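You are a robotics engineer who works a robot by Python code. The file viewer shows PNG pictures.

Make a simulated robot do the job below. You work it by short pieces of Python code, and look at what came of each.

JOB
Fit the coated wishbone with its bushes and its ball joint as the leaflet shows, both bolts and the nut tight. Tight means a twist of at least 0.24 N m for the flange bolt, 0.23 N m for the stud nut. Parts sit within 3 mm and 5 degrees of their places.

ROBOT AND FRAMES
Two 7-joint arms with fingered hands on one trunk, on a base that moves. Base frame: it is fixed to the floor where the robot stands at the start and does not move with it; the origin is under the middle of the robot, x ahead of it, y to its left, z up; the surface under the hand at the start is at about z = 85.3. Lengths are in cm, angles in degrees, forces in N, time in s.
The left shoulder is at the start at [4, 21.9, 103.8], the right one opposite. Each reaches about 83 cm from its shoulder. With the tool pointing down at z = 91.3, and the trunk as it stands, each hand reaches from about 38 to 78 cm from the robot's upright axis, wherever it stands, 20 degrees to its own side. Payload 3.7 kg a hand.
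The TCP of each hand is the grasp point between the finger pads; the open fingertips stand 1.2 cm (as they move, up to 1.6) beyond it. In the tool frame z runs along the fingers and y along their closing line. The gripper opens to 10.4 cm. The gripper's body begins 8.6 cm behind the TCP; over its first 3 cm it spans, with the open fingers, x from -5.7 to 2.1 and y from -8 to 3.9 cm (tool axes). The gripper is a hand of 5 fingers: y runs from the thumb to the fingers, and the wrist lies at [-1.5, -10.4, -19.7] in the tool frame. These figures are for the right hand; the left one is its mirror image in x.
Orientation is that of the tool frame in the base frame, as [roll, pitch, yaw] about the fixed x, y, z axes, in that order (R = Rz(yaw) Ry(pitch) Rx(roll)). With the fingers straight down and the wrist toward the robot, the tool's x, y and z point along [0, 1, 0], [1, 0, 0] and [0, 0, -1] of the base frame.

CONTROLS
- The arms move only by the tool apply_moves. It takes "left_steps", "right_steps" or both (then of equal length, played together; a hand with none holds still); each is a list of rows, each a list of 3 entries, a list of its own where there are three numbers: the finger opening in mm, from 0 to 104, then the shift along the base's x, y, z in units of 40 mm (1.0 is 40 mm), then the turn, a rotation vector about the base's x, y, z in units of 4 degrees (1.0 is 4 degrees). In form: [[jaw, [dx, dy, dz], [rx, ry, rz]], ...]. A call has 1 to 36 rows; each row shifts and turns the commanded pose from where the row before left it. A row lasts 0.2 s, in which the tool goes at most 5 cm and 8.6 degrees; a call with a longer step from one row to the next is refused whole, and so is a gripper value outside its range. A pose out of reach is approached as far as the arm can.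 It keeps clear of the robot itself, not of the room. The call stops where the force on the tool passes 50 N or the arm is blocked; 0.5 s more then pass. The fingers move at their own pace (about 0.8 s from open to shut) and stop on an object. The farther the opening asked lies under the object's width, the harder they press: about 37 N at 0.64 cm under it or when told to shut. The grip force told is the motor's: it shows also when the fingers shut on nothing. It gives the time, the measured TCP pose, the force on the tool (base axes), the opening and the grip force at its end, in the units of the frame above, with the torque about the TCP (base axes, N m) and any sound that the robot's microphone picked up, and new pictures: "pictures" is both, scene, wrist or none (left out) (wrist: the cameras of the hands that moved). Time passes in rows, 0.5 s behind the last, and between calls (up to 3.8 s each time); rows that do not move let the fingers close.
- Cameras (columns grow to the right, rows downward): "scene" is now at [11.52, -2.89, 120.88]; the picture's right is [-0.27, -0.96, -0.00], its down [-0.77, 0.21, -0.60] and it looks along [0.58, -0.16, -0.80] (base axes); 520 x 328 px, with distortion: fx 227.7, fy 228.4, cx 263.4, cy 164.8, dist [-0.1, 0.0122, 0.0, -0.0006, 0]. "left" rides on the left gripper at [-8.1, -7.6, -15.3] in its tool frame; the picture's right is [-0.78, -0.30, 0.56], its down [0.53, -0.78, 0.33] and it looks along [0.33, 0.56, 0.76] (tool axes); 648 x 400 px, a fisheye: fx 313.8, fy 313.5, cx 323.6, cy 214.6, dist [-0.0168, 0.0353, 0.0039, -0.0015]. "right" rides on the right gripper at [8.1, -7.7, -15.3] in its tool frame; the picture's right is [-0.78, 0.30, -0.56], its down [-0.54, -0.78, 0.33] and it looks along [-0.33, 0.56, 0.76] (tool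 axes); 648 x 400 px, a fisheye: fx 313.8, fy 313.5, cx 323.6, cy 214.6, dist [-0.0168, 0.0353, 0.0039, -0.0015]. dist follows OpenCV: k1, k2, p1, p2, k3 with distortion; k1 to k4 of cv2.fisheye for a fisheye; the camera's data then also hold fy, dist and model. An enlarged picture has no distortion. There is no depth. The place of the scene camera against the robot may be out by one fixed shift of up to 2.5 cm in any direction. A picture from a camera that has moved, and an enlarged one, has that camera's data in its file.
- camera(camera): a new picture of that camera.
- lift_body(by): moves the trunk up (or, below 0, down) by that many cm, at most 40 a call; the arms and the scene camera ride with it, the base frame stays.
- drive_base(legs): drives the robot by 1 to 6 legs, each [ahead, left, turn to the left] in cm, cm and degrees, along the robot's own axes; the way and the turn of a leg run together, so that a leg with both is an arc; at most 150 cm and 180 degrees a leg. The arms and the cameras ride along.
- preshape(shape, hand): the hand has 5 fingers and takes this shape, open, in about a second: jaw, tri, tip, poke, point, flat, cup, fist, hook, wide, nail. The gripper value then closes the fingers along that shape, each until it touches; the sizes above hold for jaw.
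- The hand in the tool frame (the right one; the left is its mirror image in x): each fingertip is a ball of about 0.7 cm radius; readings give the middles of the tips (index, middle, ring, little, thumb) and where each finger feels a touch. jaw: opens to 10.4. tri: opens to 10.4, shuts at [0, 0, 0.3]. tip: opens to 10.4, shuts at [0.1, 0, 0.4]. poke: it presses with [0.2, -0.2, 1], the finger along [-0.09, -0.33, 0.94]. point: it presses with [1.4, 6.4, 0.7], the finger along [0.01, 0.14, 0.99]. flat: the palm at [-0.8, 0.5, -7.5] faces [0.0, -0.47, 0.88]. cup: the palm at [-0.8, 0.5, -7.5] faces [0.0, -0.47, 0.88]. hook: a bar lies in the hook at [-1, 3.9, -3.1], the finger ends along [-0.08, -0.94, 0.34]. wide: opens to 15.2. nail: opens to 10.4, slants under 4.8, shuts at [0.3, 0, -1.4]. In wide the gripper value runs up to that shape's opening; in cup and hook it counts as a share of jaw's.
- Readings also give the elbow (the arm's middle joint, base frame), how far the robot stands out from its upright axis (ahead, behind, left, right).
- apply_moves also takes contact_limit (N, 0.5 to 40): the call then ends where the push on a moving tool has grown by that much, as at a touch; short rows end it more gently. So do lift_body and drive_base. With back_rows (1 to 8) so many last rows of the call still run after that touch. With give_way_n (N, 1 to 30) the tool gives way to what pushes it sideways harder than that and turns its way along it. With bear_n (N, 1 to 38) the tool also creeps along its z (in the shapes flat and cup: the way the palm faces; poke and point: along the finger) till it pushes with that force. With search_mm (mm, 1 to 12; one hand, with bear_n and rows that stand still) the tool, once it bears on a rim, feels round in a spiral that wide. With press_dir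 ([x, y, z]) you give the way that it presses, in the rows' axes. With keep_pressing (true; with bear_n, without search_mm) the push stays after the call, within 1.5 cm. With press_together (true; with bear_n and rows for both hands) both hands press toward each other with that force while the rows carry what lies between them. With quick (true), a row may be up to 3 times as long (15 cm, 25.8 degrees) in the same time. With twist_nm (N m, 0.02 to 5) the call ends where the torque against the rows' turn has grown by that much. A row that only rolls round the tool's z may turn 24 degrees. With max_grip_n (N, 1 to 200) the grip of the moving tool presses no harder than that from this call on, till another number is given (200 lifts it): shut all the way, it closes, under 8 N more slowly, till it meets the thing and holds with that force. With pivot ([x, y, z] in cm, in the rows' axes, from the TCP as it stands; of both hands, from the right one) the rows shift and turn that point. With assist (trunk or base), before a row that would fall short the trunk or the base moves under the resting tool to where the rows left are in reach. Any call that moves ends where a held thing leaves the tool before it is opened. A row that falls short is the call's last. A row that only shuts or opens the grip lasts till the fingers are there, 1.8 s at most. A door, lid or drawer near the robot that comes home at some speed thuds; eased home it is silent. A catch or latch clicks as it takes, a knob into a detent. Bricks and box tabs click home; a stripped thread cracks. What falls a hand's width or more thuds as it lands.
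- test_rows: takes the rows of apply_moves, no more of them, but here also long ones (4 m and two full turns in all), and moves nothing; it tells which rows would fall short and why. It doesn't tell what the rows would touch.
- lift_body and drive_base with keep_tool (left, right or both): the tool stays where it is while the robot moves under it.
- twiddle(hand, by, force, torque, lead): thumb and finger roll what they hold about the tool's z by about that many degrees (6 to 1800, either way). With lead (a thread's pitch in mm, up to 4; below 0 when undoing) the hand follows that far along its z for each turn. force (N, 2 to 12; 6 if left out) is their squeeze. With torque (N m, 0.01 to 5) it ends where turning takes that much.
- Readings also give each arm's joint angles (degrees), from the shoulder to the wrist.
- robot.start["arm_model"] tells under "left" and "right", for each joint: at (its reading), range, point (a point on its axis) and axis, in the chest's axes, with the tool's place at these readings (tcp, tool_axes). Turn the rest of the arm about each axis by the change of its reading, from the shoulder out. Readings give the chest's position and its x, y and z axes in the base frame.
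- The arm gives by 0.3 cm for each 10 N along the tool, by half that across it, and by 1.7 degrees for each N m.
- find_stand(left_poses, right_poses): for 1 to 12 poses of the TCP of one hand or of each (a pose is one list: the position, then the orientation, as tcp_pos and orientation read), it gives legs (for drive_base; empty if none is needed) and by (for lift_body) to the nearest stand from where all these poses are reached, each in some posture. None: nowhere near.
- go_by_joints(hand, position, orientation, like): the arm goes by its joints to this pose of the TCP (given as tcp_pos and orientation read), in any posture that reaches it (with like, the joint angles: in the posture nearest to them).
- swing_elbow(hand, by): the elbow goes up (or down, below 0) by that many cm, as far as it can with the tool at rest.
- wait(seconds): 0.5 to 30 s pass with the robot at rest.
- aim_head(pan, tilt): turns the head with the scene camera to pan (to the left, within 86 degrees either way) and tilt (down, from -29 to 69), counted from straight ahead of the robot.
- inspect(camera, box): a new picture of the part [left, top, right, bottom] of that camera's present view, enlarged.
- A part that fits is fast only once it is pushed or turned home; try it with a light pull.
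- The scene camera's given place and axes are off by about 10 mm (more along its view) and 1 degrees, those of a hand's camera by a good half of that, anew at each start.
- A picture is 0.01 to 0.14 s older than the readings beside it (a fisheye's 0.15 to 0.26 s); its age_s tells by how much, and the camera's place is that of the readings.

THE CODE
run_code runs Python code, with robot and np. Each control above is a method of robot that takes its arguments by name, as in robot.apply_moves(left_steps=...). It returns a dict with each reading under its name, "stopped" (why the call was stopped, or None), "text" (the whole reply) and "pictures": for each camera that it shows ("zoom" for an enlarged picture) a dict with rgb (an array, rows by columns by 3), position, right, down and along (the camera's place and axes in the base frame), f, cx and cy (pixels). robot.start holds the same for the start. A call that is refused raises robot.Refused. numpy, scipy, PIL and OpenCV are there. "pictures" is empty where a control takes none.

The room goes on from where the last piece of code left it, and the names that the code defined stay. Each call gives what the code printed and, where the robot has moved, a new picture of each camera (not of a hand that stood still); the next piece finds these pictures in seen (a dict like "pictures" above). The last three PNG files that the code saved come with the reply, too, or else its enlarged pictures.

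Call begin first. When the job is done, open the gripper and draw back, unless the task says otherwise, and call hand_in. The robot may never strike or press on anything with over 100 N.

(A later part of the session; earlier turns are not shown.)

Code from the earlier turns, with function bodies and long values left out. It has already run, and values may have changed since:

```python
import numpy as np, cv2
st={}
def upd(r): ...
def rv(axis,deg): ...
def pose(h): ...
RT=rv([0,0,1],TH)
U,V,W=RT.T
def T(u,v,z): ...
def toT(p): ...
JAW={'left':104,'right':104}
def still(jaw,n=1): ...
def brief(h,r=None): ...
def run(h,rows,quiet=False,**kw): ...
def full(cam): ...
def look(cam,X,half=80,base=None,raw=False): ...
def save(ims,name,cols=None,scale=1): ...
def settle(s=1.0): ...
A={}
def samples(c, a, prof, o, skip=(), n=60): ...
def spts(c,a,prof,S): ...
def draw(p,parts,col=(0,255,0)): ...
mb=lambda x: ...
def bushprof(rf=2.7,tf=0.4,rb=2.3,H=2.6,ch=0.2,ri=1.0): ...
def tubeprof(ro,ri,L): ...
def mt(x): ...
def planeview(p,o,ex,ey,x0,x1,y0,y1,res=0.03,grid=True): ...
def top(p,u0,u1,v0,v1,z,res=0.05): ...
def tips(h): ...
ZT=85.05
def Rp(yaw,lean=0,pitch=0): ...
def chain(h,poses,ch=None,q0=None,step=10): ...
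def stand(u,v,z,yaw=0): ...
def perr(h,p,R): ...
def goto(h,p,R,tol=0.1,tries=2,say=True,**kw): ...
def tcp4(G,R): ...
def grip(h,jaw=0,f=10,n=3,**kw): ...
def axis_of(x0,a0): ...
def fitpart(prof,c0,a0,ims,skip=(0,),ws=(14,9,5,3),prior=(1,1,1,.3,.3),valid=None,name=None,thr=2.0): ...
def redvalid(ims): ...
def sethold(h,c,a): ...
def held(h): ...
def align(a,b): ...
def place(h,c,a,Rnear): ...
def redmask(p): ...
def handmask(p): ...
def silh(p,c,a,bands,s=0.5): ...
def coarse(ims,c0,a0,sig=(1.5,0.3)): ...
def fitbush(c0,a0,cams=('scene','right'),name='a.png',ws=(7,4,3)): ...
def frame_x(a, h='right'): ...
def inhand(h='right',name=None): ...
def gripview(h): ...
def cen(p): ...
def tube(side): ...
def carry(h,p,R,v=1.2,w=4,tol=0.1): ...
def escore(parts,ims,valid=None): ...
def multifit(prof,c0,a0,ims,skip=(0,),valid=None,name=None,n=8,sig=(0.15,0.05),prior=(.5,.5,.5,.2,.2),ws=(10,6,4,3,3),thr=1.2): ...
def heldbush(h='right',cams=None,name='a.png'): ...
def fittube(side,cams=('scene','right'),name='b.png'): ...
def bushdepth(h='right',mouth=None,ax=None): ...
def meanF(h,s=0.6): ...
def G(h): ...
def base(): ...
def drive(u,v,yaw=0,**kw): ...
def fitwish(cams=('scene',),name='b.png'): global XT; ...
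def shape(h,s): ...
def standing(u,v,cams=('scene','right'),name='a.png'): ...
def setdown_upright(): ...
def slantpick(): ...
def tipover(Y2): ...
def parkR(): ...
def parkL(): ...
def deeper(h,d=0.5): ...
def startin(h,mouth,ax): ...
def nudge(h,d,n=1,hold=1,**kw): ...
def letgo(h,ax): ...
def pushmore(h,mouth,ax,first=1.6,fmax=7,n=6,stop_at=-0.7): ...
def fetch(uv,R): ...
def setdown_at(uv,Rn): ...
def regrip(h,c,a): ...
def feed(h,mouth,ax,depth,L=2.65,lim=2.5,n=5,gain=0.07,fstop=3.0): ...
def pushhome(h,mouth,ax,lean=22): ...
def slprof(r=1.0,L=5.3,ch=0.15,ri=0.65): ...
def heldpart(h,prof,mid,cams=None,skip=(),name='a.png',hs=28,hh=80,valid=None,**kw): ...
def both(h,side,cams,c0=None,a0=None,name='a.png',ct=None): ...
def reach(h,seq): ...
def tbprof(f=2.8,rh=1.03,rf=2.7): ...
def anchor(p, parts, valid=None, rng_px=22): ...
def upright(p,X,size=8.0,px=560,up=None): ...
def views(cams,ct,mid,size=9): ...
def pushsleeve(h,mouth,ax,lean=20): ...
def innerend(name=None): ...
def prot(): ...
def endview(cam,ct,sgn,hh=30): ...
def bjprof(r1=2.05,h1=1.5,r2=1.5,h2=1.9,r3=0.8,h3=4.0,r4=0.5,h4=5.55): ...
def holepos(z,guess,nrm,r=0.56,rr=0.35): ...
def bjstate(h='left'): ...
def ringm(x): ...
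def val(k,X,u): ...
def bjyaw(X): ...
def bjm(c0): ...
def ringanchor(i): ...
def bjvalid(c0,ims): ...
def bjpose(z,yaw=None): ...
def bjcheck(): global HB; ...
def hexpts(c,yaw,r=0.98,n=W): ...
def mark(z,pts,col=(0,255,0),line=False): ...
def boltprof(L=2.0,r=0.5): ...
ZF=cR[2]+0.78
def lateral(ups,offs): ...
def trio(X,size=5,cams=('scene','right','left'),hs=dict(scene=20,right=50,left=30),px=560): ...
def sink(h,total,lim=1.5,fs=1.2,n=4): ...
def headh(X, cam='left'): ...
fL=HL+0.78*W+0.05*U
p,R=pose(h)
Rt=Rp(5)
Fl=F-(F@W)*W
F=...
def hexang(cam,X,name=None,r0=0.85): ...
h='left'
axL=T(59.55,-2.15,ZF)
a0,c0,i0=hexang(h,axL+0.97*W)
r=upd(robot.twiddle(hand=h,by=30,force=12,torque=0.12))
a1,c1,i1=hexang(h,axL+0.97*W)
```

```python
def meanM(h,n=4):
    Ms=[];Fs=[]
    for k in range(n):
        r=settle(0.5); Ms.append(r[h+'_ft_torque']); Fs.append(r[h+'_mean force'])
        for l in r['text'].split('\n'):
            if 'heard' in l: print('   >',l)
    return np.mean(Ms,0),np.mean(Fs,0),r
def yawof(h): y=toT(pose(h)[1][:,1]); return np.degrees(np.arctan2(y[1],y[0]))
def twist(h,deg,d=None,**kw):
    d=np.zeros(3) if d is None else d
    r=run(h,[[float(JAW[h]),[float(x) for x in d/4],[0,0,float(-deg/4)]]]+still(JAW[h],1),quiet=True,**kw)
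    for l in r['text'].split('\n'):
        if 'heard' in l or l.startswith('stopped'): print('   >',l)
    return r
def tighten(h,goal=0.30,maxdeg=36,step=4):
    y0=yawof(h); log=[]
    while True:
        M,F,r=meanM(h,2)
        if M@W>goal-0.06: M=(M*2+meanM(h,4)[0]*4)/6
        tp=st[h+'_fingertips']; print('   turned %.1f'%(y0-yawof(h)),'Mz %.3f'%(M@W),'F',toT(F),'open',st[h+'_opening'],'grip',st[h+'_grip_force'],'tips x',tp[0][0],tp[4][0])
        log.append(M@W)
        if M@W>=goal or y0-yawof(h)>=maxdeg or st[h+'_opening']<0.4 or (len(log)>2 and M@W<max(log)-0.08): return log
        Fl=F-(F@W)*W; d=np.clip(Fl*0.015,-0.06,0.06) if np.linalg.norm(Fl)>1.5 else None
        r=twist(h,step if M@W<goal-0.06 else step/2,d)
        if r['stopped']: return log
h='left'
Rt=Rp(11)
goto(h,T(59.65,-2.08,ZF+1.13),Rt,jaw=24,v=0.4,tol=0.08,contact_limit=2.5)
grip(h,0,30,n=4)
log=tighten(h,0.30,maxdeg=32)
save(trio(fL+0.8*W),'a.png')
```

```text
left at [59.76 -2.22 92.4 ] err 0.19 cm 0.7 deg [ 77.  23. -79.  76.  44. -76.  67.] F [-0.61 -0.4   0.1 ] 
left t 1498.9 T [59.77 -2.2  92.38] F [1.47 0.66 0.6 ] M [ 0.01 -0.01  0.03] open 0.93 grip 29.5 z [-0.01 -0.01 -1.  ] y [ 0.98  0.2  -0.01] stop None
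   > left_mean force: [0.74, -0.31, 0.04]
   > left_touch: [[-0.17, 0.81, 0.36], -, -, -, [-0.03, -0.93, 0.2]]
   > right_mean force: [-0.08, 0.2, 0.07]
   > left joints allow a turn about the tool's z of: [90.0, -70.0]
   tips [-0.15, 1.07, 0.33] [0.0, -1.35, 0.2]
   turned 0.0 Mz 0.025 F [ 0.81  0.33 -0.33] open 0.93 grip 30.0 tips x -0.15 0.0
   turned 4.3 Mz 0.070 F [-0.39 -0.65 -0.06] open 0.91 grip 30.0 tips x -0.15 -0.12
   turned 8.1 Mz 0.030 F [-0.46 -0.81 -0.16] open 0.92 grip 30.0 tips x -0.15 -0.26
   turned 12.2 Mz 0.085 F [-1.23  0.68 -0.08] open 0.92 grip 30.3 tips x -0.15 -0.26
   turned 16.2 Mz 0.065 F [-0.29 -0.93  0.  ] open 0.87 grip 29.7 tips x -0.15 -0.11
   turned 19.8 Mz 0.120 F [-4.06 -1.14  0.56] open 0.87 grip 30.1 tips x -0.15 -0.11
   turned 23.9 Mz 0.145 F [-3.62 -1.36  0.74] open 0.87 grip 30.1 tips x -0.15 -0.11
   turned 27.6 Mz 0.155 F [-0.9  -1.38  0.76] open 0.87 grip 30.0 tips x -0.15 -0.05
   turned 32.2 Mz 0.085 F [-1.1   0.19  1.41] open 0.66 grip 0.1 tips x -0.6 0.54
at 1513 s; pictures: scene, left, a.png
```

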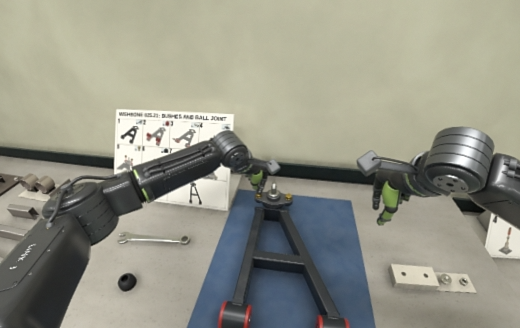

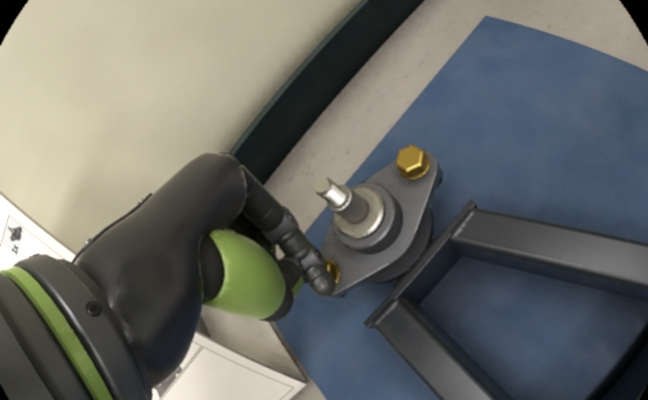

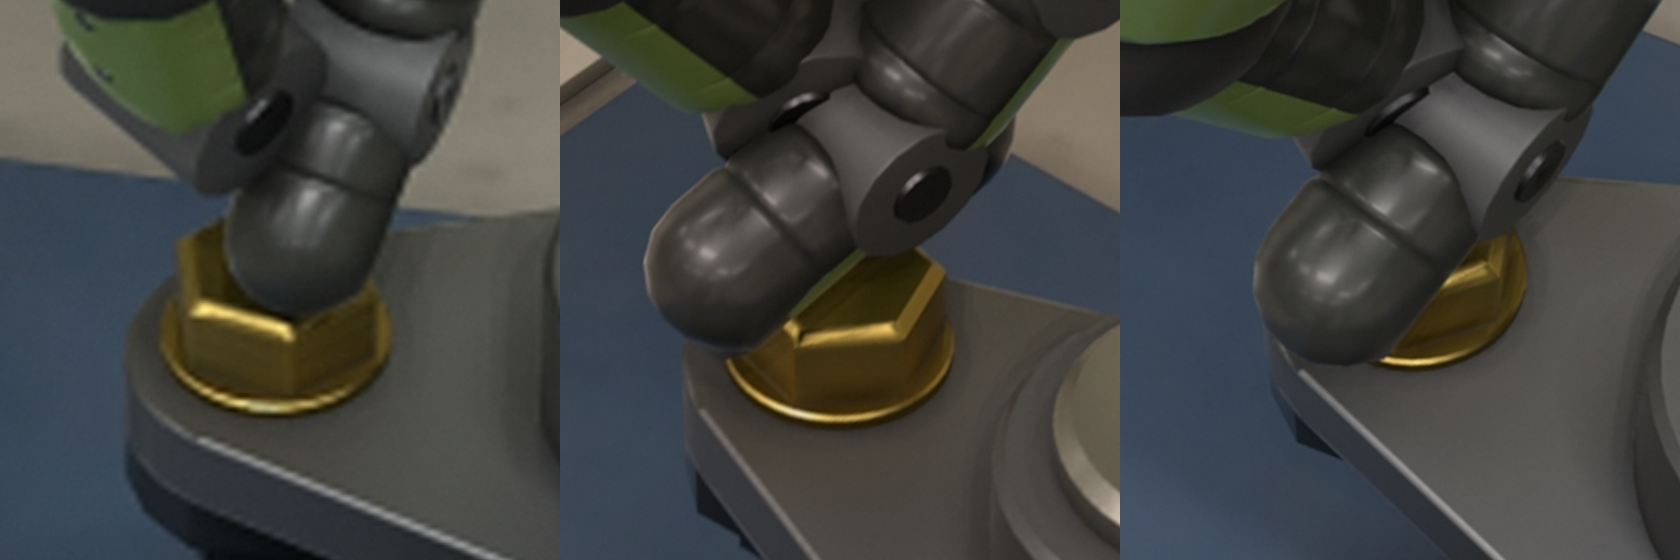

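```python
h='left'
r=nudge(h,1.3*W,n=4,hold=1)
run(h,still(10,2)+still(26,3),quiet=True)
goto(h,T(59.6,-2.1,ZF+2.6),Rp(5),v=0.5,tries=0); settle(0.7)
a2,c2,i2=hexang(h,axL+0.97*W); print(a2,toT(c2))
a3,c3,i3=hexang('right',axL+0.97*W); print(a3,toT(c3))
save([i2,i3],'b.png')
save(trio(fL+0.8*W),'a.png'); print(st[h+'_fingertips'])
```

```text
left t 1514.3 T [59.67 -2.24 92.92] F [ 1.38 -0.41  0.8 ] M [ 0.01 -0.03  0.04] open 0.0 grip 29.3 z [-0.01 -0.01 -1.  ] y [ 0.94 -0.35 -0.  ] stop stopped in row 4 (left hand): the held thing left the tool; the commanded pose is now the measured one
   > left joints allow a turn about the tool's z of: [60.0, -100.0]
   > stopped in row 4 (left hand): the held thing left the tool; the commanded pose is now the measured one
left at [59.57 -2.06 94.04] err 0.13 cm 0.4 deg [ 77.  25. -78.  78.  46. -74.  60.] F [-0.21  0.35 -0.1 ] 
-12.0 [59.67 -2.29 92.29]
-14.0 [59.29 -2.31 92.29]
[[0.01, 1.98, 0.35], [0.95, -0.35, -4.69], [2.51, -0.7, -5.5], [3.71, -0.78, -6.25], [0.02, -2.17, 0.26]]
at 1518 s; pictures: scene, left, b.png, a.png
```

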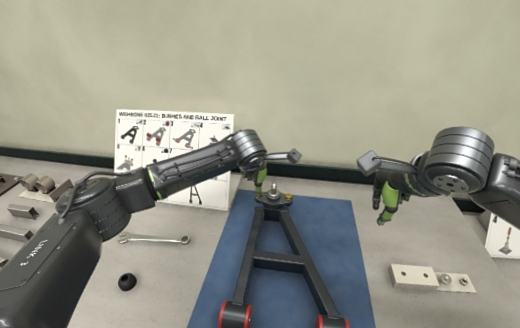

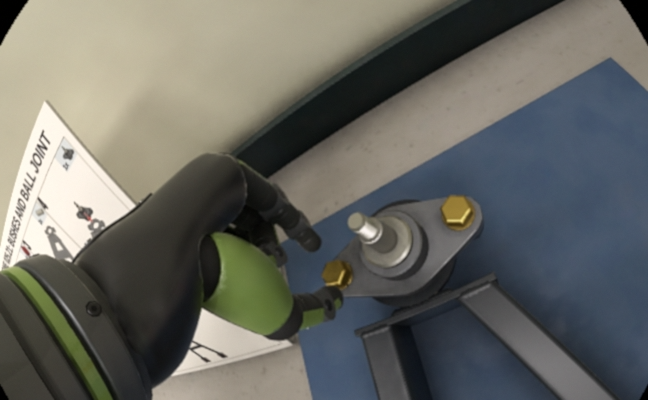

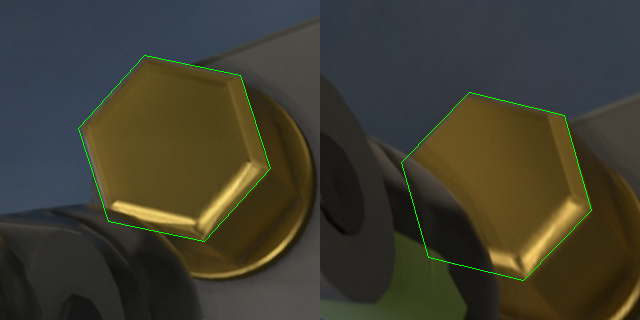

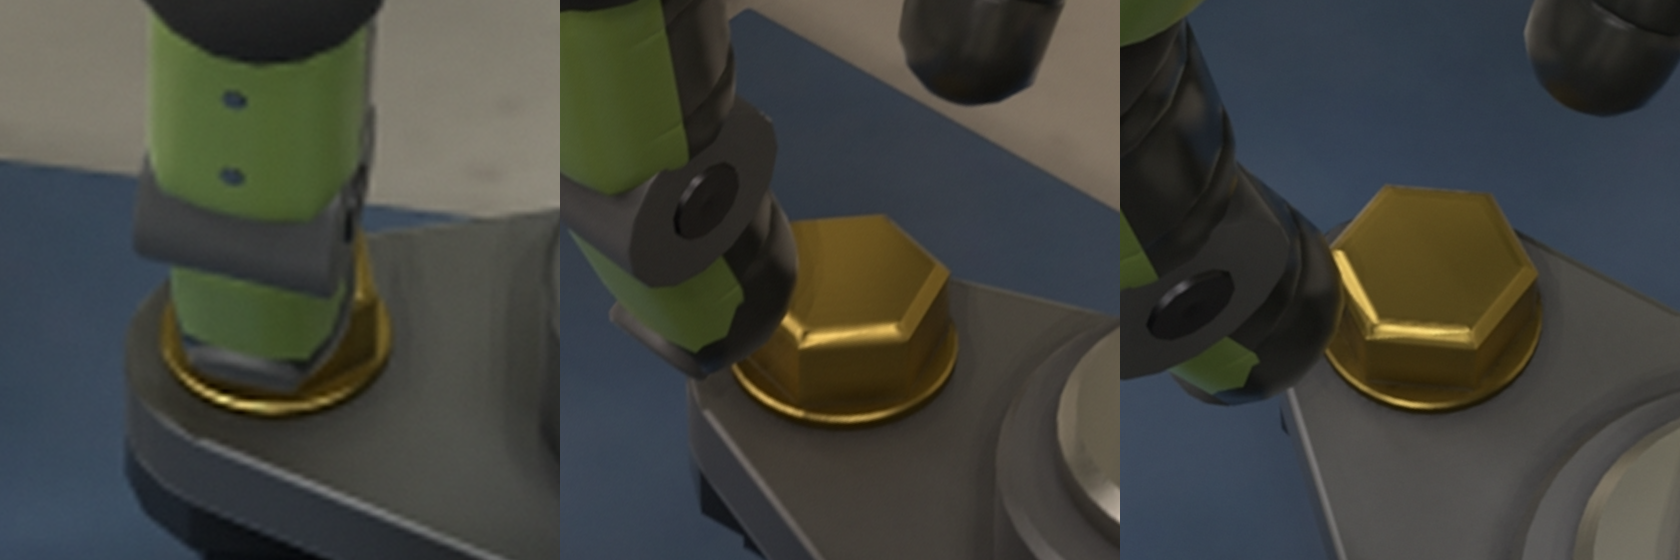

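```python
h='left'
Rt=rv(W,-8)@Rp(0,0,2.5)
print((Rt@np.array([[0,1.2,.33],[0,-1.3,.2]]).T)[2])
pc=T(59.68,-2.18,ZF)
goto(h,pc+1.5*W,Rt,jaw=27,v=0.4,tol=0.08)
goto(h,pc+0.92*W,Rt,v=0.3,tol=0.06,contact_limit=4); F,r=meanF(h); print(toT(F),(tips(h)[[0,4]]-pc)@RT,r.get('left_touch'))
grip(h,0,30,n=4); F,r=meanF(h); print(toT(F),(tips(h)[[0,4]]-pc)@RT,r.get('left_touch'))
save(trio(fL+0.8*W),'a.png')
```

```text
[-0.28 -0.26]
left at [59.85 -2.09 92.97] err 0.24 cm 0.1 deg [ 76.  29. -79.  80.  49. -64.  48.] F [ 0.16  0.15 -0.6 ] 
left at [59.76 -2.11 92.05] err 0.21 cm 0.2 deg [ 76.  28. -79.  80.  48. -63.  49.] F [-0.4   0.61 -0.2 ] 
[-0.22 -0.28 -0.18] [[ 2.06 -0.2   0.49]
 [-2.05  0.37  0.4 ]] None
left t 1526.0 T [59.65 -2.17 92.21] F [-1.8   0.08  1.5 ] M [ 0.01 -0.04 -0.07] open 0.61 grip 29.8 z [ 0.04 -0.01 -1.  ] y [ 0.99 -0.14  0.04] stop None
   > left_mean force: [-0.7, 0.36, 1.1]
   > left_touch: [[0.04, 0.88, 0.51], -, -, -, [0.06, -0.92, 0.36]]
   > right_mean force: [0.08, 0.11, 0.09]
   > left joints allow a turn about the tool's z of: [80.0, -90.0]
   tips [-0.1, 1.18, 0.47] [0.07, -1.26, 0.32]
[-2.31 -0.23  1.05] [[ 1.15 -0.24  0.48]
 [-1.24  0.26  0.52]] [[0.02, 0.92, 0.49], None, None, None, [-0.02, -0.9, 0.29]]
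at 1527 s; pictures: scene, left, a.png
```

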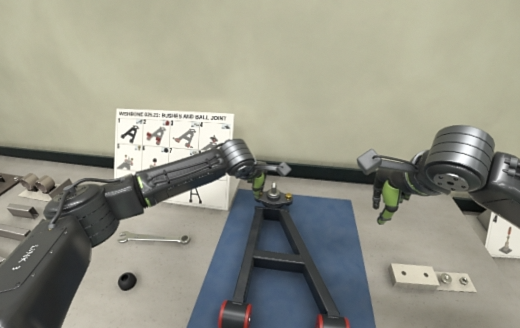

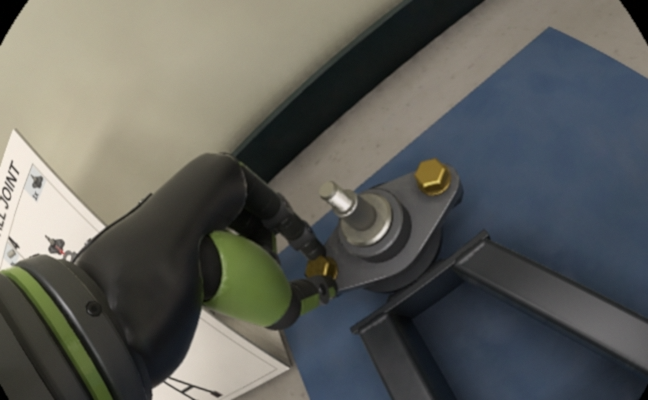

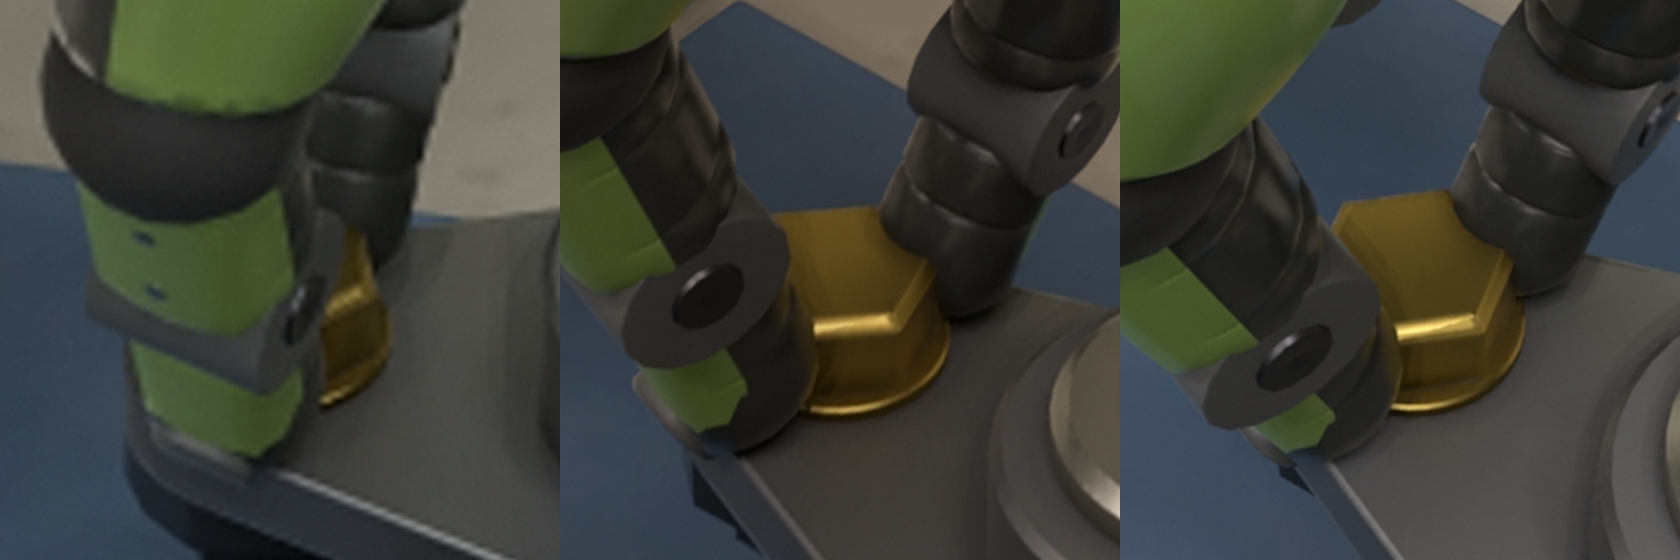

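```python
h='left'
nudge(h,0.08*W-0.03*U,quiet=True)
log=tighten(h,0.30,maxdeg=19)
r=settle(0.5); print(r.get('left_touch'),(tips(h)[[0,4]]-pc)@RT)
ups=trio(fL+0.8*W)
run(h,still(16,1)+still(27,3),quiet=True); nudge(h,1.5*W,n=3,quiet=True); settle(0.6)
a2,c2,i2=hexang(h,axL+0.97*W); print(a2,toT(c2))
save(ups+[i2],'a.png')
```

```text
turned -0.1 Mz -0.030 F [-0.74 -1.   -0.07] open 0.61 grip 30.3 tips x -0.1 0.07
   turned 3.8 Mz 0.000 F [-1.7   0.55 -0.39] open 0.61 grip 30.5 tips x -0.03 -0.12
   turned 7.7 Mz 0.050 F [-0.99  1.44 -0.12] open 0.62 grip 30.5 tips x -0.03 -0.24
   turned 11.7 Mz 0.190 F [-0.73  2.99 -0.09] open 0.63 grip 30.0 tips x -0.17 -0.28
   turned 15.3 Mz 0.345 F [ 0.34  3.06 -0.17] open 0.67 grip 30.1 tips x -0.17 -0.01
[[-0.23, 1.12, 0.71], None, None, None, [0.06, -0.92, 0.22]] [[ 1.25 -0.31  0.39]
 [-0.98  0.96  0.47]]
-14.0 [59.55 -2.07 92.29]
at 1541 s; pictures: scene, left
```

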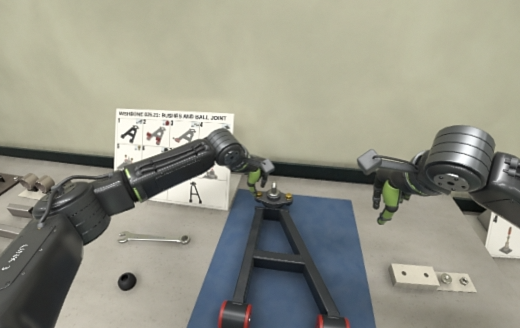

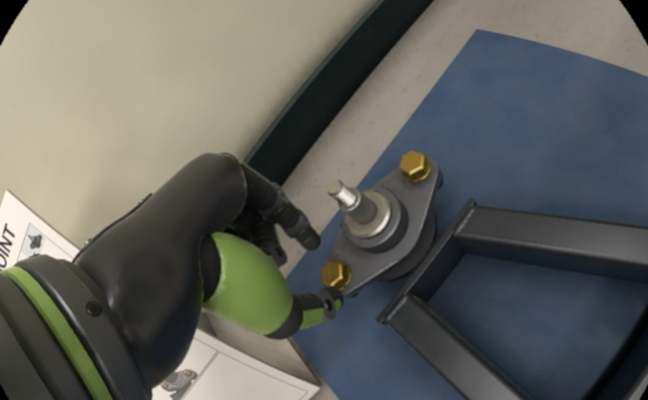

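```python
save(ups+[i2],'c.png')
h='left'
nudge(h,5*W,n=4,quiet=True)
goto(h,T(50,2,101),Rp(0),tries=0)
drive(-12,-4)
goto(h,T(45,29,100),Rp(0),tries=0); upd(robot.aim_head(pan=22,tilt=38)); settle(0.8)
b=full(h); A['l_sp1']=look(h,T(44.5,21,85.5),150,b); A['l_spr']=look(h,T(46,11,85.5),45,b)
bs=full('scene'); A['s_sp1']=look('scene',T(44.5,21,85.5),55,bs); A['s_spr']=look('scene',T(46,11,85.5),20,bs)
save([planeview(A[k],T(44.5,21,ZT+0.5),-V,-U,-14,14,-6,6,res=0.025) for k in('l_sp1','s_sp1')],'a.png',cols=1)
save([A['l_spr'],A['s_spr']],'b.png')
```

```text
left at [ 50.     2.17 100.83] err 0.24 cm 0.4 deg [ 84.  42. -77. 107.  55. -83.  63.] F [-0.42 -0.34 -0.8 ] 
base (array([-12.2 ,  -4.34]), 0.3000000000000007) None
left at [ 45.21  28.86 100.11] err 0.27 cm 0.3 deg [ 81.  60. -74.  94.  66. -68.  35.] F [-0.82  0.27 -0.3 ]
at 1550 s; pictures: scene, right, left, a.png, b.png
```

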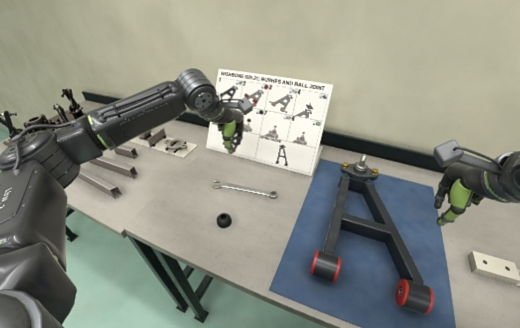

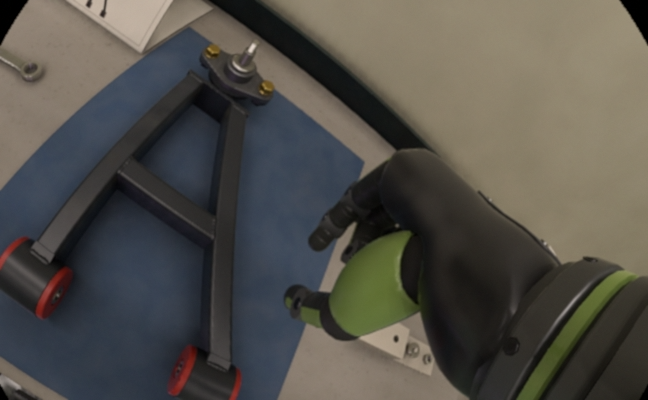

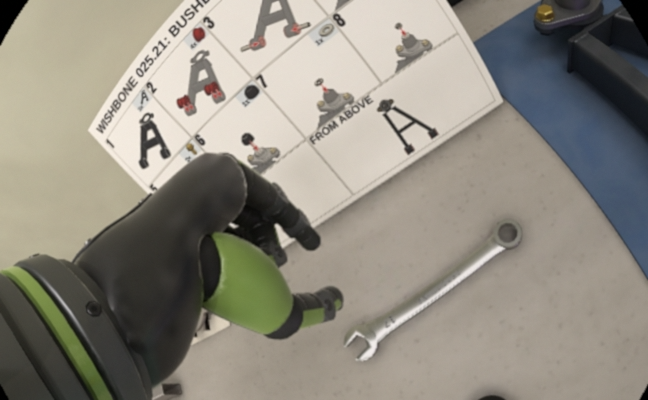

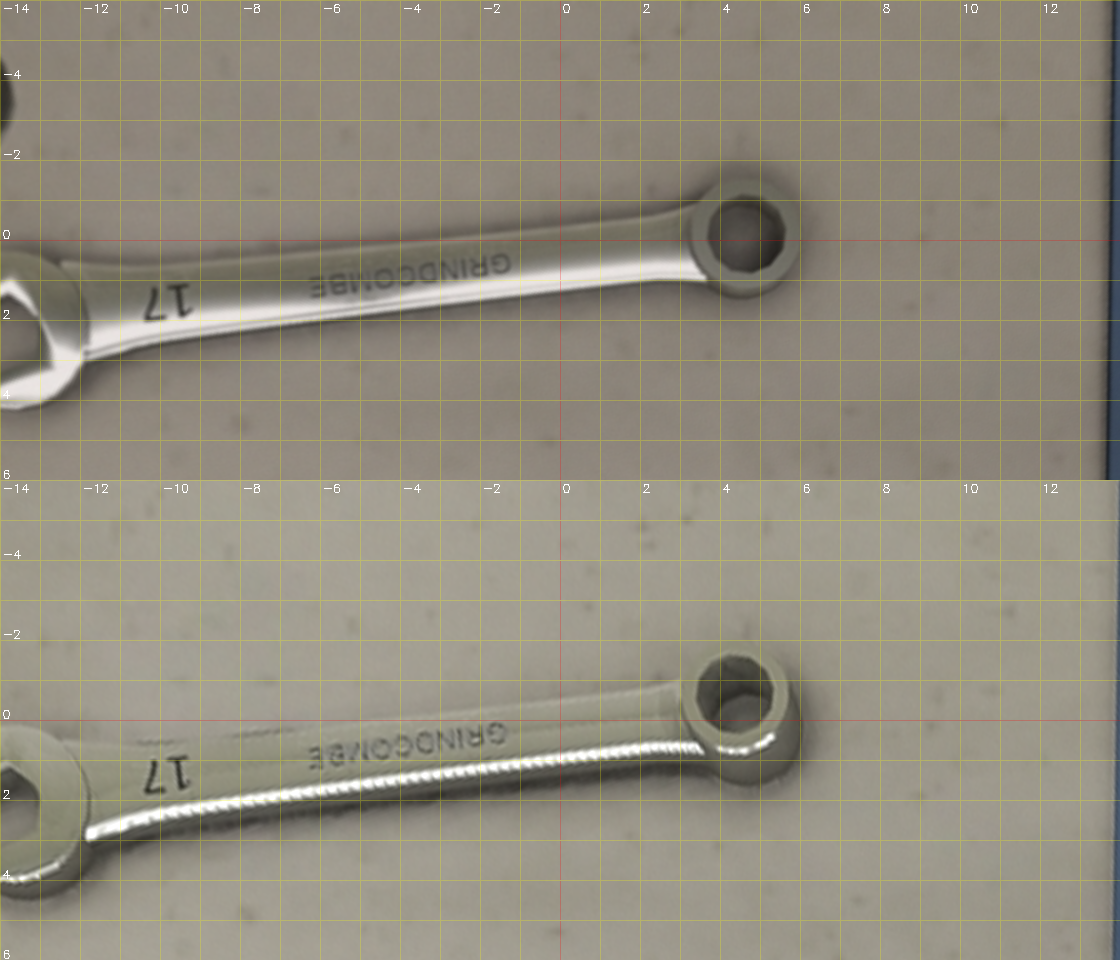

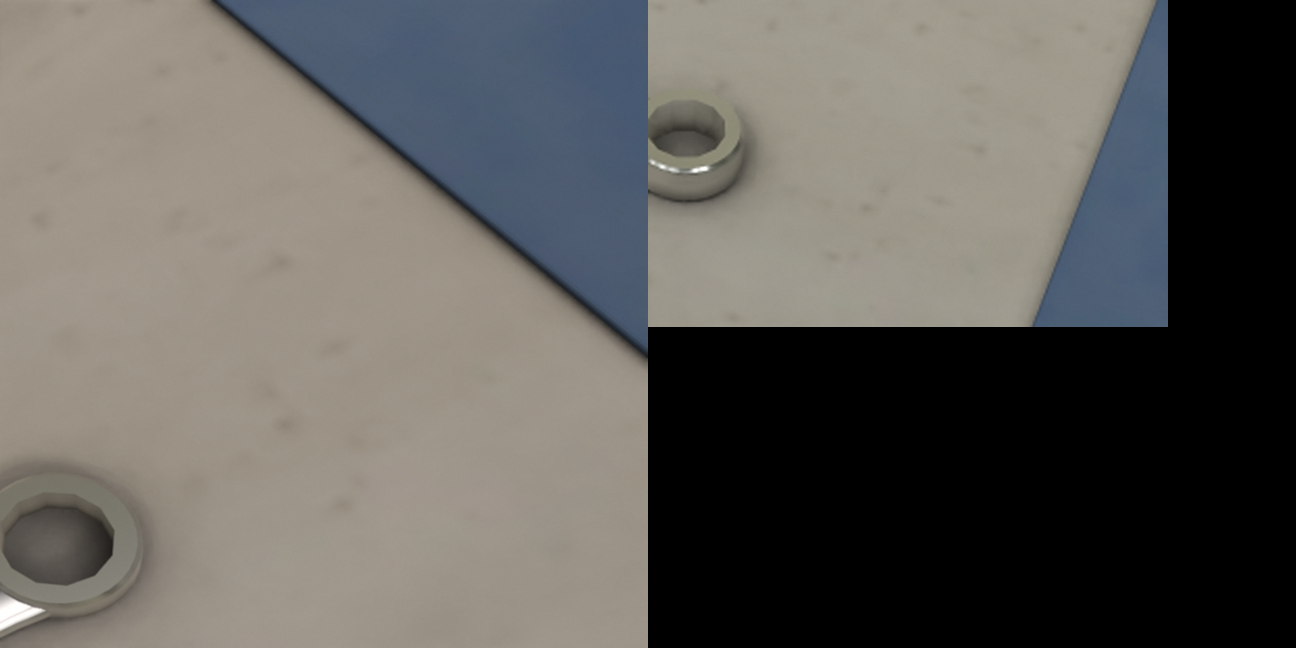

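```python
h='left'
goto(h,T(44,8,102),Rp(0),tries=0)
drive(-4,-13); upd(robot.aim_head(pan=8,tilt=33))
goto(h,pc+8*W,Rp(0),tries=0); goto(h,pc+3*W,Rp(-14),tries=0,v=1.5,jaw=22); settle(0.7)
a2,c2,i2=hexang(h,pc+0.97*W); print(a2,toT(c2))
pc=np.r_[((c2+pc)/2)[:2],ZF]
goto(h,pc+1.8*W,Rp(-42),v=0.5,tol=0.08)
r=nudge(h,-0.9*W,n=10,hold=0,contact_limit=1.5,quiet=True); F,r=meanF(h); zt_=pose(h)[0][2]; print('TCP above flange %.2f'%(zt_-ZF),toT(F),r.get('left_touch'),st['left_fingertips'])
save(trio(fL+0.8*W)+[i2],'a.png',scale=0.85)
```

```text
left at [ 44.06   7.91 102.  ] err 0.11 cm 0.7 deg [ 87.  34. -78.  99.  56. -84.  64.] F [-0.76  1.13  0.2 ] 
base (array([ -3.86, -12.46]), -0.10000000000000142) None
left at [59.58 -2.04 99.09] err 0.28 cm 0.1 deg [ 85.  25. -79.  78.  54. -75.  54.] F [-0.18  0.26  0.  ] 
left at [59.76 -2.17 94.46] err 0.16 cm 0.2 deg [ 81.  27. -80.  76.  58. -63.  39.] F [-0.05  0.51  0.1 ] 
-14.0 [59.54 -2.1  92.29]
left at [59.43 -2.1  93.18] err 0.20 cm 0.5 deg [ 78.  28. -76.  68.  80. -56.  -5.] F [ 0.6  -0.24 -0.4 ] 
TCP above flange 1.01 [0.11 0.17 0.97] [[-0.21, 1.85, 1.18], None, None, None, None] [[0.0, 1.68, 0.37], [0.9, -0.29, -4.79], [2.54, -0.67, -5.53], [3.71, -0.8, -6.28], [0.03, -1.89, 0.22]]
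at 1565 s; pictures: scene, right, left, a.png
```

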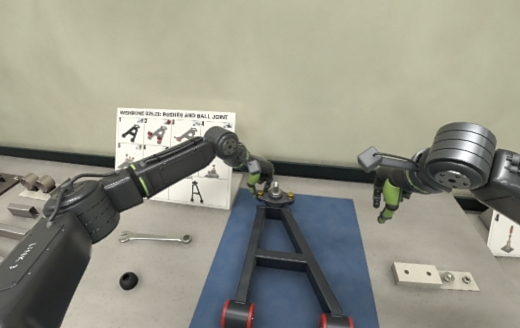

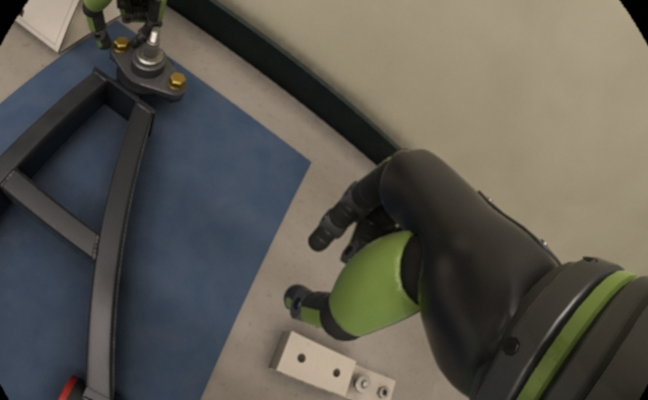

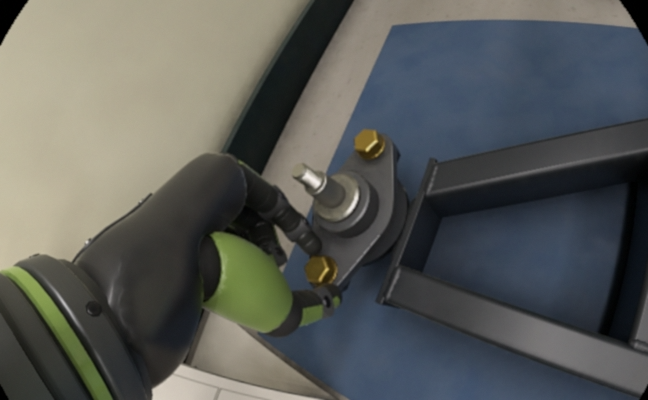

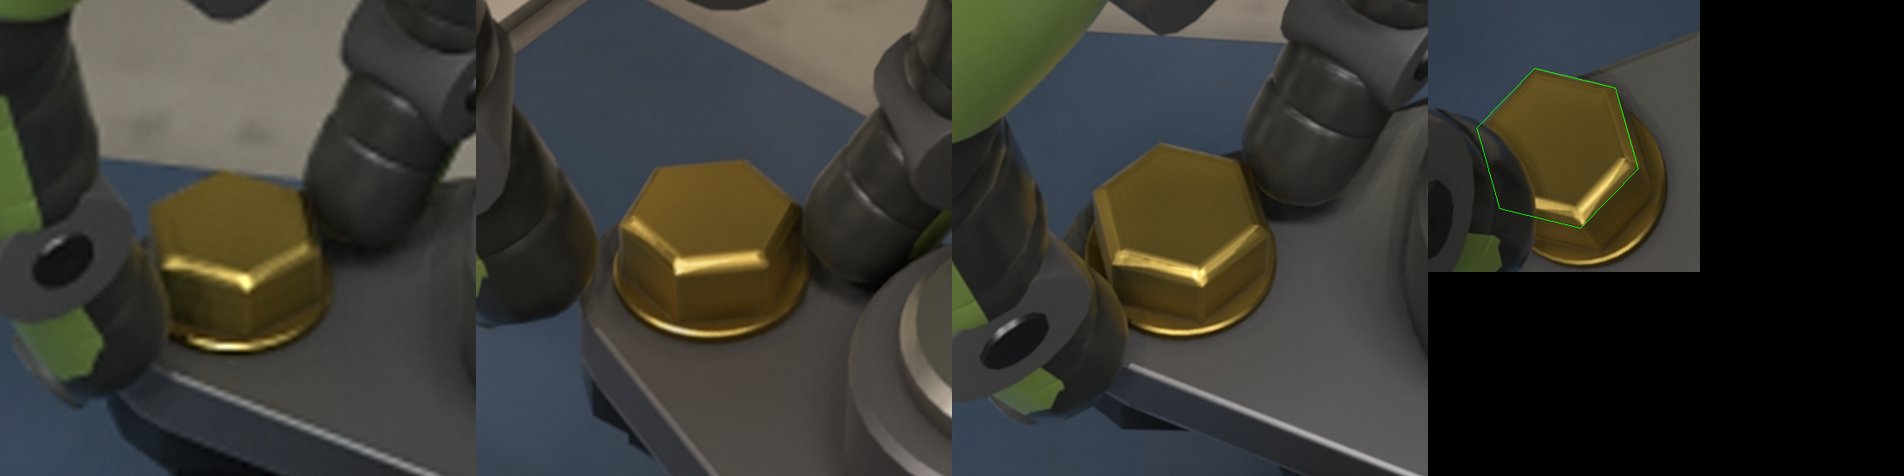

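```python
def rel(h,d=None,rot=None,n=1,hold=1,**kw):
    d=np.zeros(3) if d is None else np.array(d,float); rot=np.zeros(3) if rot is None else np.array(rot,float)
    return run(h,[[float(JAW[h]),[float(x) for x in d/n/4],[float(x) for x in rot/n/4]] for i in range(n)]+still(JAW[h],hold),quiet=True,**kw)
def tighten(h,goal=0.30,maxdeg=36,step=4,nm=2):
    y0=yawof(h); log=[]
    while True:
        M,F,r=meanM(h,nm)
        if M@W>goal-0.08: M=(M*nm+meanM(h,3)[0]*3)/(nm+3)
        t=r.get(h+'_touch') or [None]*5; tp=st[h+'_fingertips']
        print('   turned %.1f'%(y0-yawof(h)),'Mz %.3f'%(M@W),'F',toT(F),'grip',st[h+'_grip_force'],'index',tp[0],t[0],'thumb',tp[4],t[4])
        log.append(M@W)
        if M@W>=goal or y0-yawof(h)>=maxdeg or st[h+'_opening']<0.3 or (len(log)>2 and M@W<max(log)-0.08): return log
        Fl=F-(F@W)*W; d=np.clip(Fl*0.015,-0.06,0.06) if np.linalg.norm(Fl)>1.5 else None
        r=twist(h,step if M@W<goal-0.06 else step/2,d)
        if r['stopped']: return log
h='left'
rel(h,0.3*W); rel(h,None,28*W,n=5); rel(h,None,-3*pose(h)[1][:,0]); rel(h,-0.3*W+0.08*U,n=2)
print(yawof(h),(tips(h)[[0,4]]-pc)@RT)
grip(h,0,36,n=4)
log=tighten(h,0.30,maxdeg=31)
ups=trio(fL+0.8*W); save(ups,'a.png')
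```

```text
-14.00541580364298 [[ 1.91 -0.43  0.53]
 [-1.72  0.46  0.57]]
left t 1570.3 T [59.64 -1.84 92.2 ] F [1.39 5.03 1.9 ] M [ 0.08 -0.06  0.19] open 1.06 grip 21.4 z [ 0.06 -0.01 -1.  ] y [ 0.97 -0.24  0.06] stop None
   > left_mean force: [0.96, 1.13, 0.29]
   > left_touch: [[-0.51, 1.1, 0.78], -, -, -, [-0.33, -0.85, 0.32]]
   > right_mean force: [-0.02, 0.12, -0.13]
   > left joints allow a turn about the tool's z of: [80.0, -100.0]
   tips [-0.35, 1.29, 0.51] [-0.28, -1.33, 0.16]
   turned 0.3 Mz 0.060 F [1.13 2.02 0.53] grip 23.5 index [-0.09, 1.25, 0.39] [-0.06, 0.92, 0.58] thumb [0.01, -1.32, 0.28] [0.01, -0.83, 0.32]
   turned 4.2 Mz 0.055 F [-2.09  3.78  1.02] grip 35.9 index [-0.02, 1.26, 0.41] [-0.02, 1.06, 0.39] thumb [-0.2, -1.22, 0.25] [-0.05, -0.66, 0.26]
   turned 8.1 Mz 0.155 F [-1.21  3.22  1.34] grip 35.4 index [-0.04, 1.34, 0.47] [-0.06, 1.07, 0.48] thumb [-0.25, -1.11, 0.22] [-0.22, -0.65, 0.4]
   turned 12.0 Mz 0.322 F [-0.77  3.98  1.74] grip 36.2 index [-0.02, 1.33, 0.42] [-0.23, 1.28, 0.65] thumb [-0.31, -1.09, 0.21] [-0.16, -0.83, 0.43]
at 1578 s; pictures: scene, left, a.png
```

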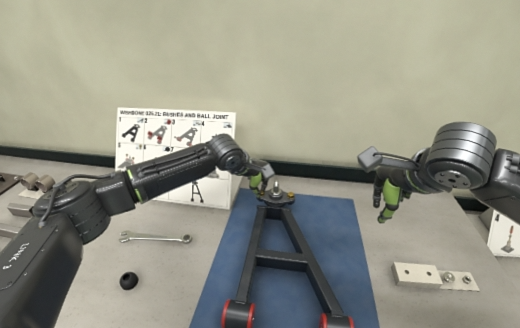

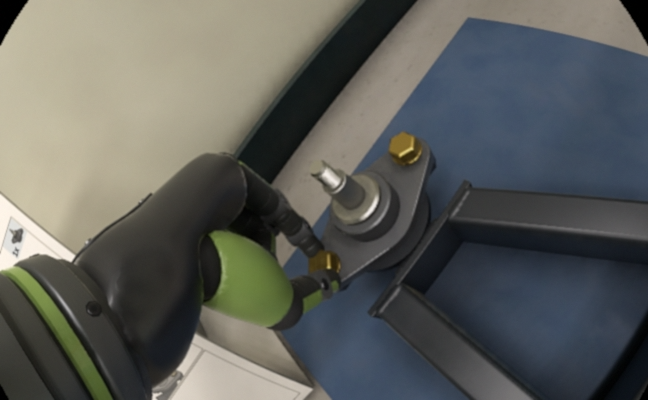

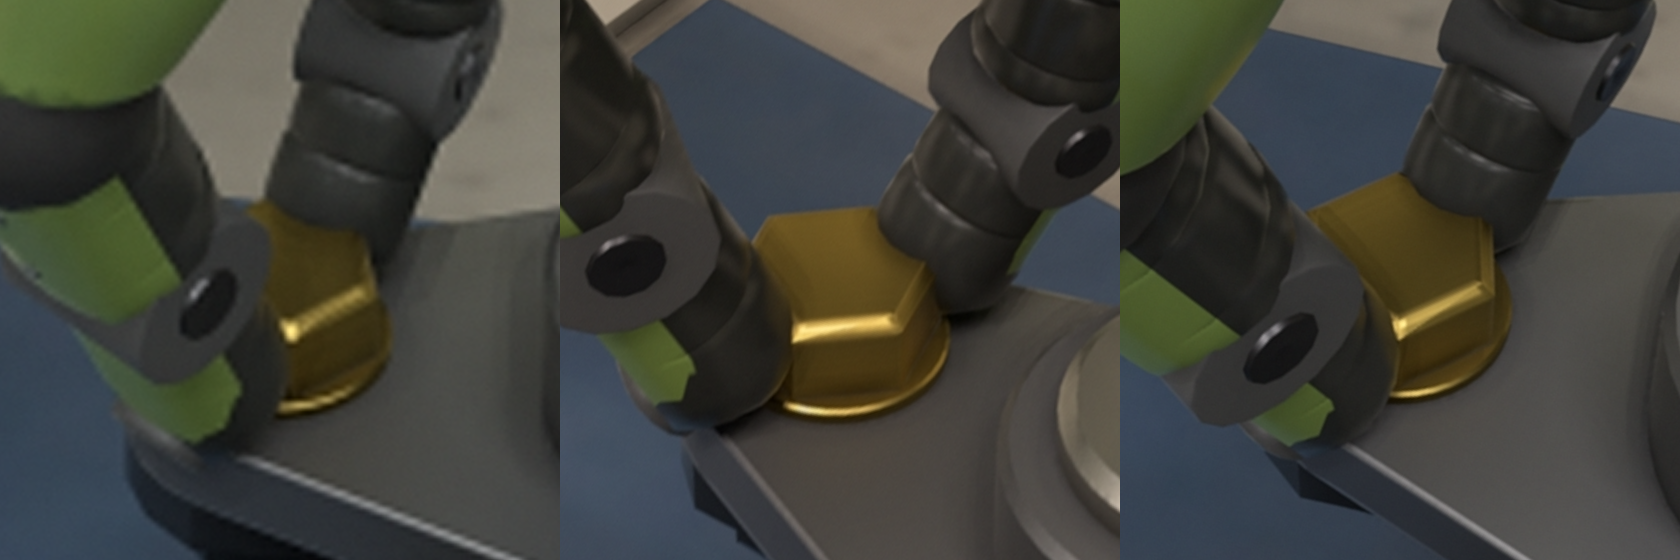

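```python
h='left'
rel(h,None,8*W,n=2)
run(h,still(14,1)+still(24,3),quiet=True)
rel(h,0.24*W,4*W,n=2); settle(0.6)
a2,c2,i2=hexang(h,pc+0.85*W); print(a2,toT(c2),yawof(h),(tips(h)[[0,4]]-pc)@RT)
grip(h,0,36,n=6)
log=tighten(h,0.30,maxdeg=31)
ups=trio(fL+0.8*W); save(ups,'a.png')
```

```text
-14.0 [59.63 -2.14 92.17] -14.184277738449063 [[ 1.8  -0.33  0.72]
 [-1.99  0.59  0.52]]
left t 1583.6 T [59.42 -2.06 92.2 ] F [-3.54  0.28 -0.6 ] M [-0.   -0.03  0.03] open 1.02 grip 36.0 z [ 0.05 -0.02 -1.  ] y [ 0.97 -0.24  0.05] stop None
   > left_mean force: [-0.89, 0.88, 0.18]
   > left_touch: [[-0.16, 1.15, 0.45], -, -, -, [0.01, -0.61, 0.21]]
   > right_mean force: [0.02, 0.06, -0.04]
   > left joints allow a turn about the tool's z of: [80.0, -100.0]
   tips [-0.02, 1.52, 0.47] [-0.01, -1.05, 0.21]
   turned 0.0 Mz 0.000 F [-3.18  1.22 -0.14] grip 35.8 index [-0.02, 1.52, 0.47] [-0.02, 1.17, 0.42] thumb [-0.01, -1.05, 0.21] [0.01, -0.58, 0.21]
   turned 3.7 Mz 0.040 F [-2.94  1.01 -0.19] grip 35.9 index [-0.02, 1.47, 0.4] [-0.07, 1.09, 0.36] thumb [-0.08, -1.0, 0.19] [-0.11, -0.56, 0.18]
   turned 7.5 Mz 0.060 F [-0.64  1.73 -0.12] grip 35.7 index [-0.02, 1.47, 0.4] [-0.04, 1.13, 0.34] thumb [-0.17, -0.97, 0.19] [-0.09, -0.58, 0.18]
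   turned 11.5 Mz 0.120 F [0.85 2.25 0.1 ] grip 36.5 index [-0.02, 1.47, 0.4] [-0.03, 1.24, 0.35] thumb [-0.33, -1.01, 0.2] [-0.2, -0.49, 0.19]
   turned 15.6 Mz 0.185 F [-0.94  2.18  0.11] grip 35.7 index [-0.02, 1.47, 0.4] [-0.16, 1.17, 0.45] thumb [-0.33, -1.01, 0.2] [-0.19, -0.5, 0.13]
   turned 19.3 Mz 0.185 F [-1.94  1.36 -0.12] grip 36.3 index [-0.02, 1.47, 0.4] [-0.05, 1.23, 0.35] thumb [-0.26, -1.09, 0.25] [-0.11, -0.6, 0.19]
   turned 23.5 Mz 0.242 F [-2.79  0.32  0.03] grip 36.0 index [-0.03, 1.55, 0.4] [-0.15, 1.24, 0.32] thumb [-0.12, -1.0, 0.19] [0.04, -0.44, 0.22]
   turned 25.2 Mz 0.254 F [-2.02  0.84  0.03] grip 36.0 index [-0.03, 1.55, 0.4] [-0.09, 1.24, 0.47] thumb [-0.05, -0.98, 0.15] [-0.1, -0.5, 0.2]
   > stopped in row 2 (left hand): the held thing left the tool; the commanded pose is now the measured one
at 1601 s; pictures: scene, left, a.png
```

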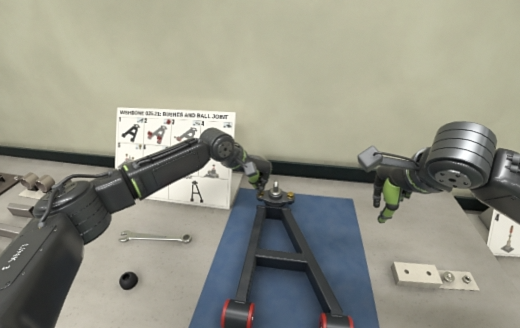

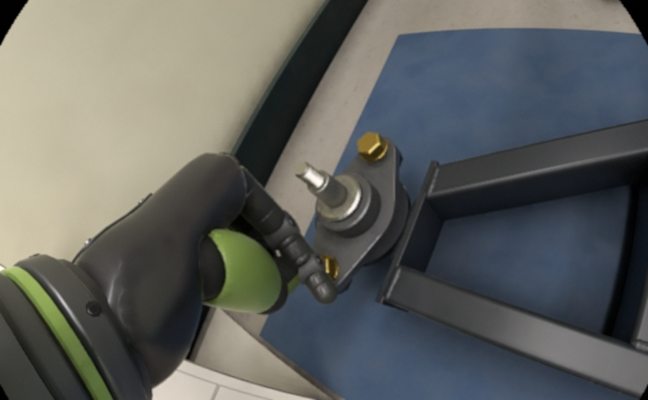

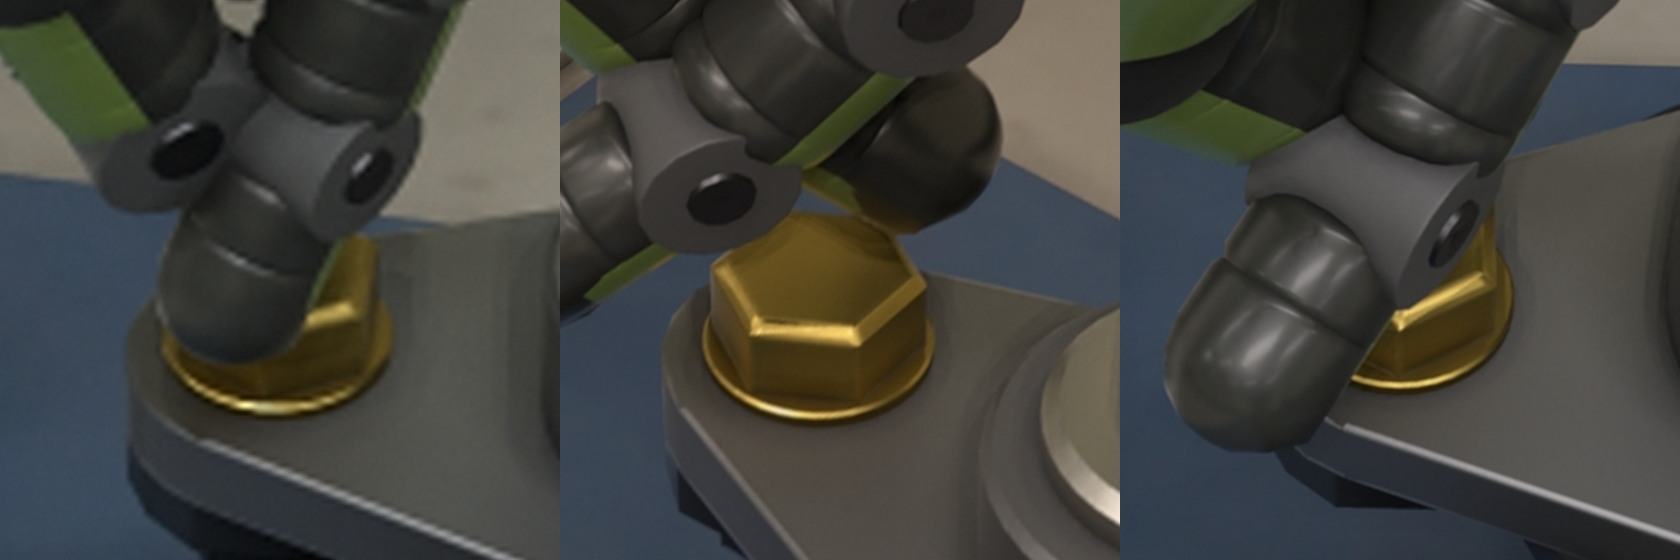

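```python
h='left'
r=rel(h,1.3*W,n=4)
if r['stopped']: rel(h,0.8*W,n=3)
run(h,still(10,2)+still(26,3),quiet=True)
goto(h,pc+2.3*W,Rp(-25),v=0.5,tries=0); settle(0.7)
a2,c2,i2=hexang(h,pc+0.85*W); print(a2,toT(c2))
a3,c3,i3=hexang('right',pc+0.85*W); print(a3,toT(c3))
save([i2,i3],'b.png')
```

```text
left at [59.66 -2.13 93.6 ] err 0.05 cm 0.2 deg [ 80.  29. -80.  74.  66. -58.  24.] F [-0.49  0.58  0.  ] 
-30.0 [59.61 -2.14 92.17]
-30.0 [59.49 -2.14 92.17]
at 1607 s; pictures: scene, left, b.png
```

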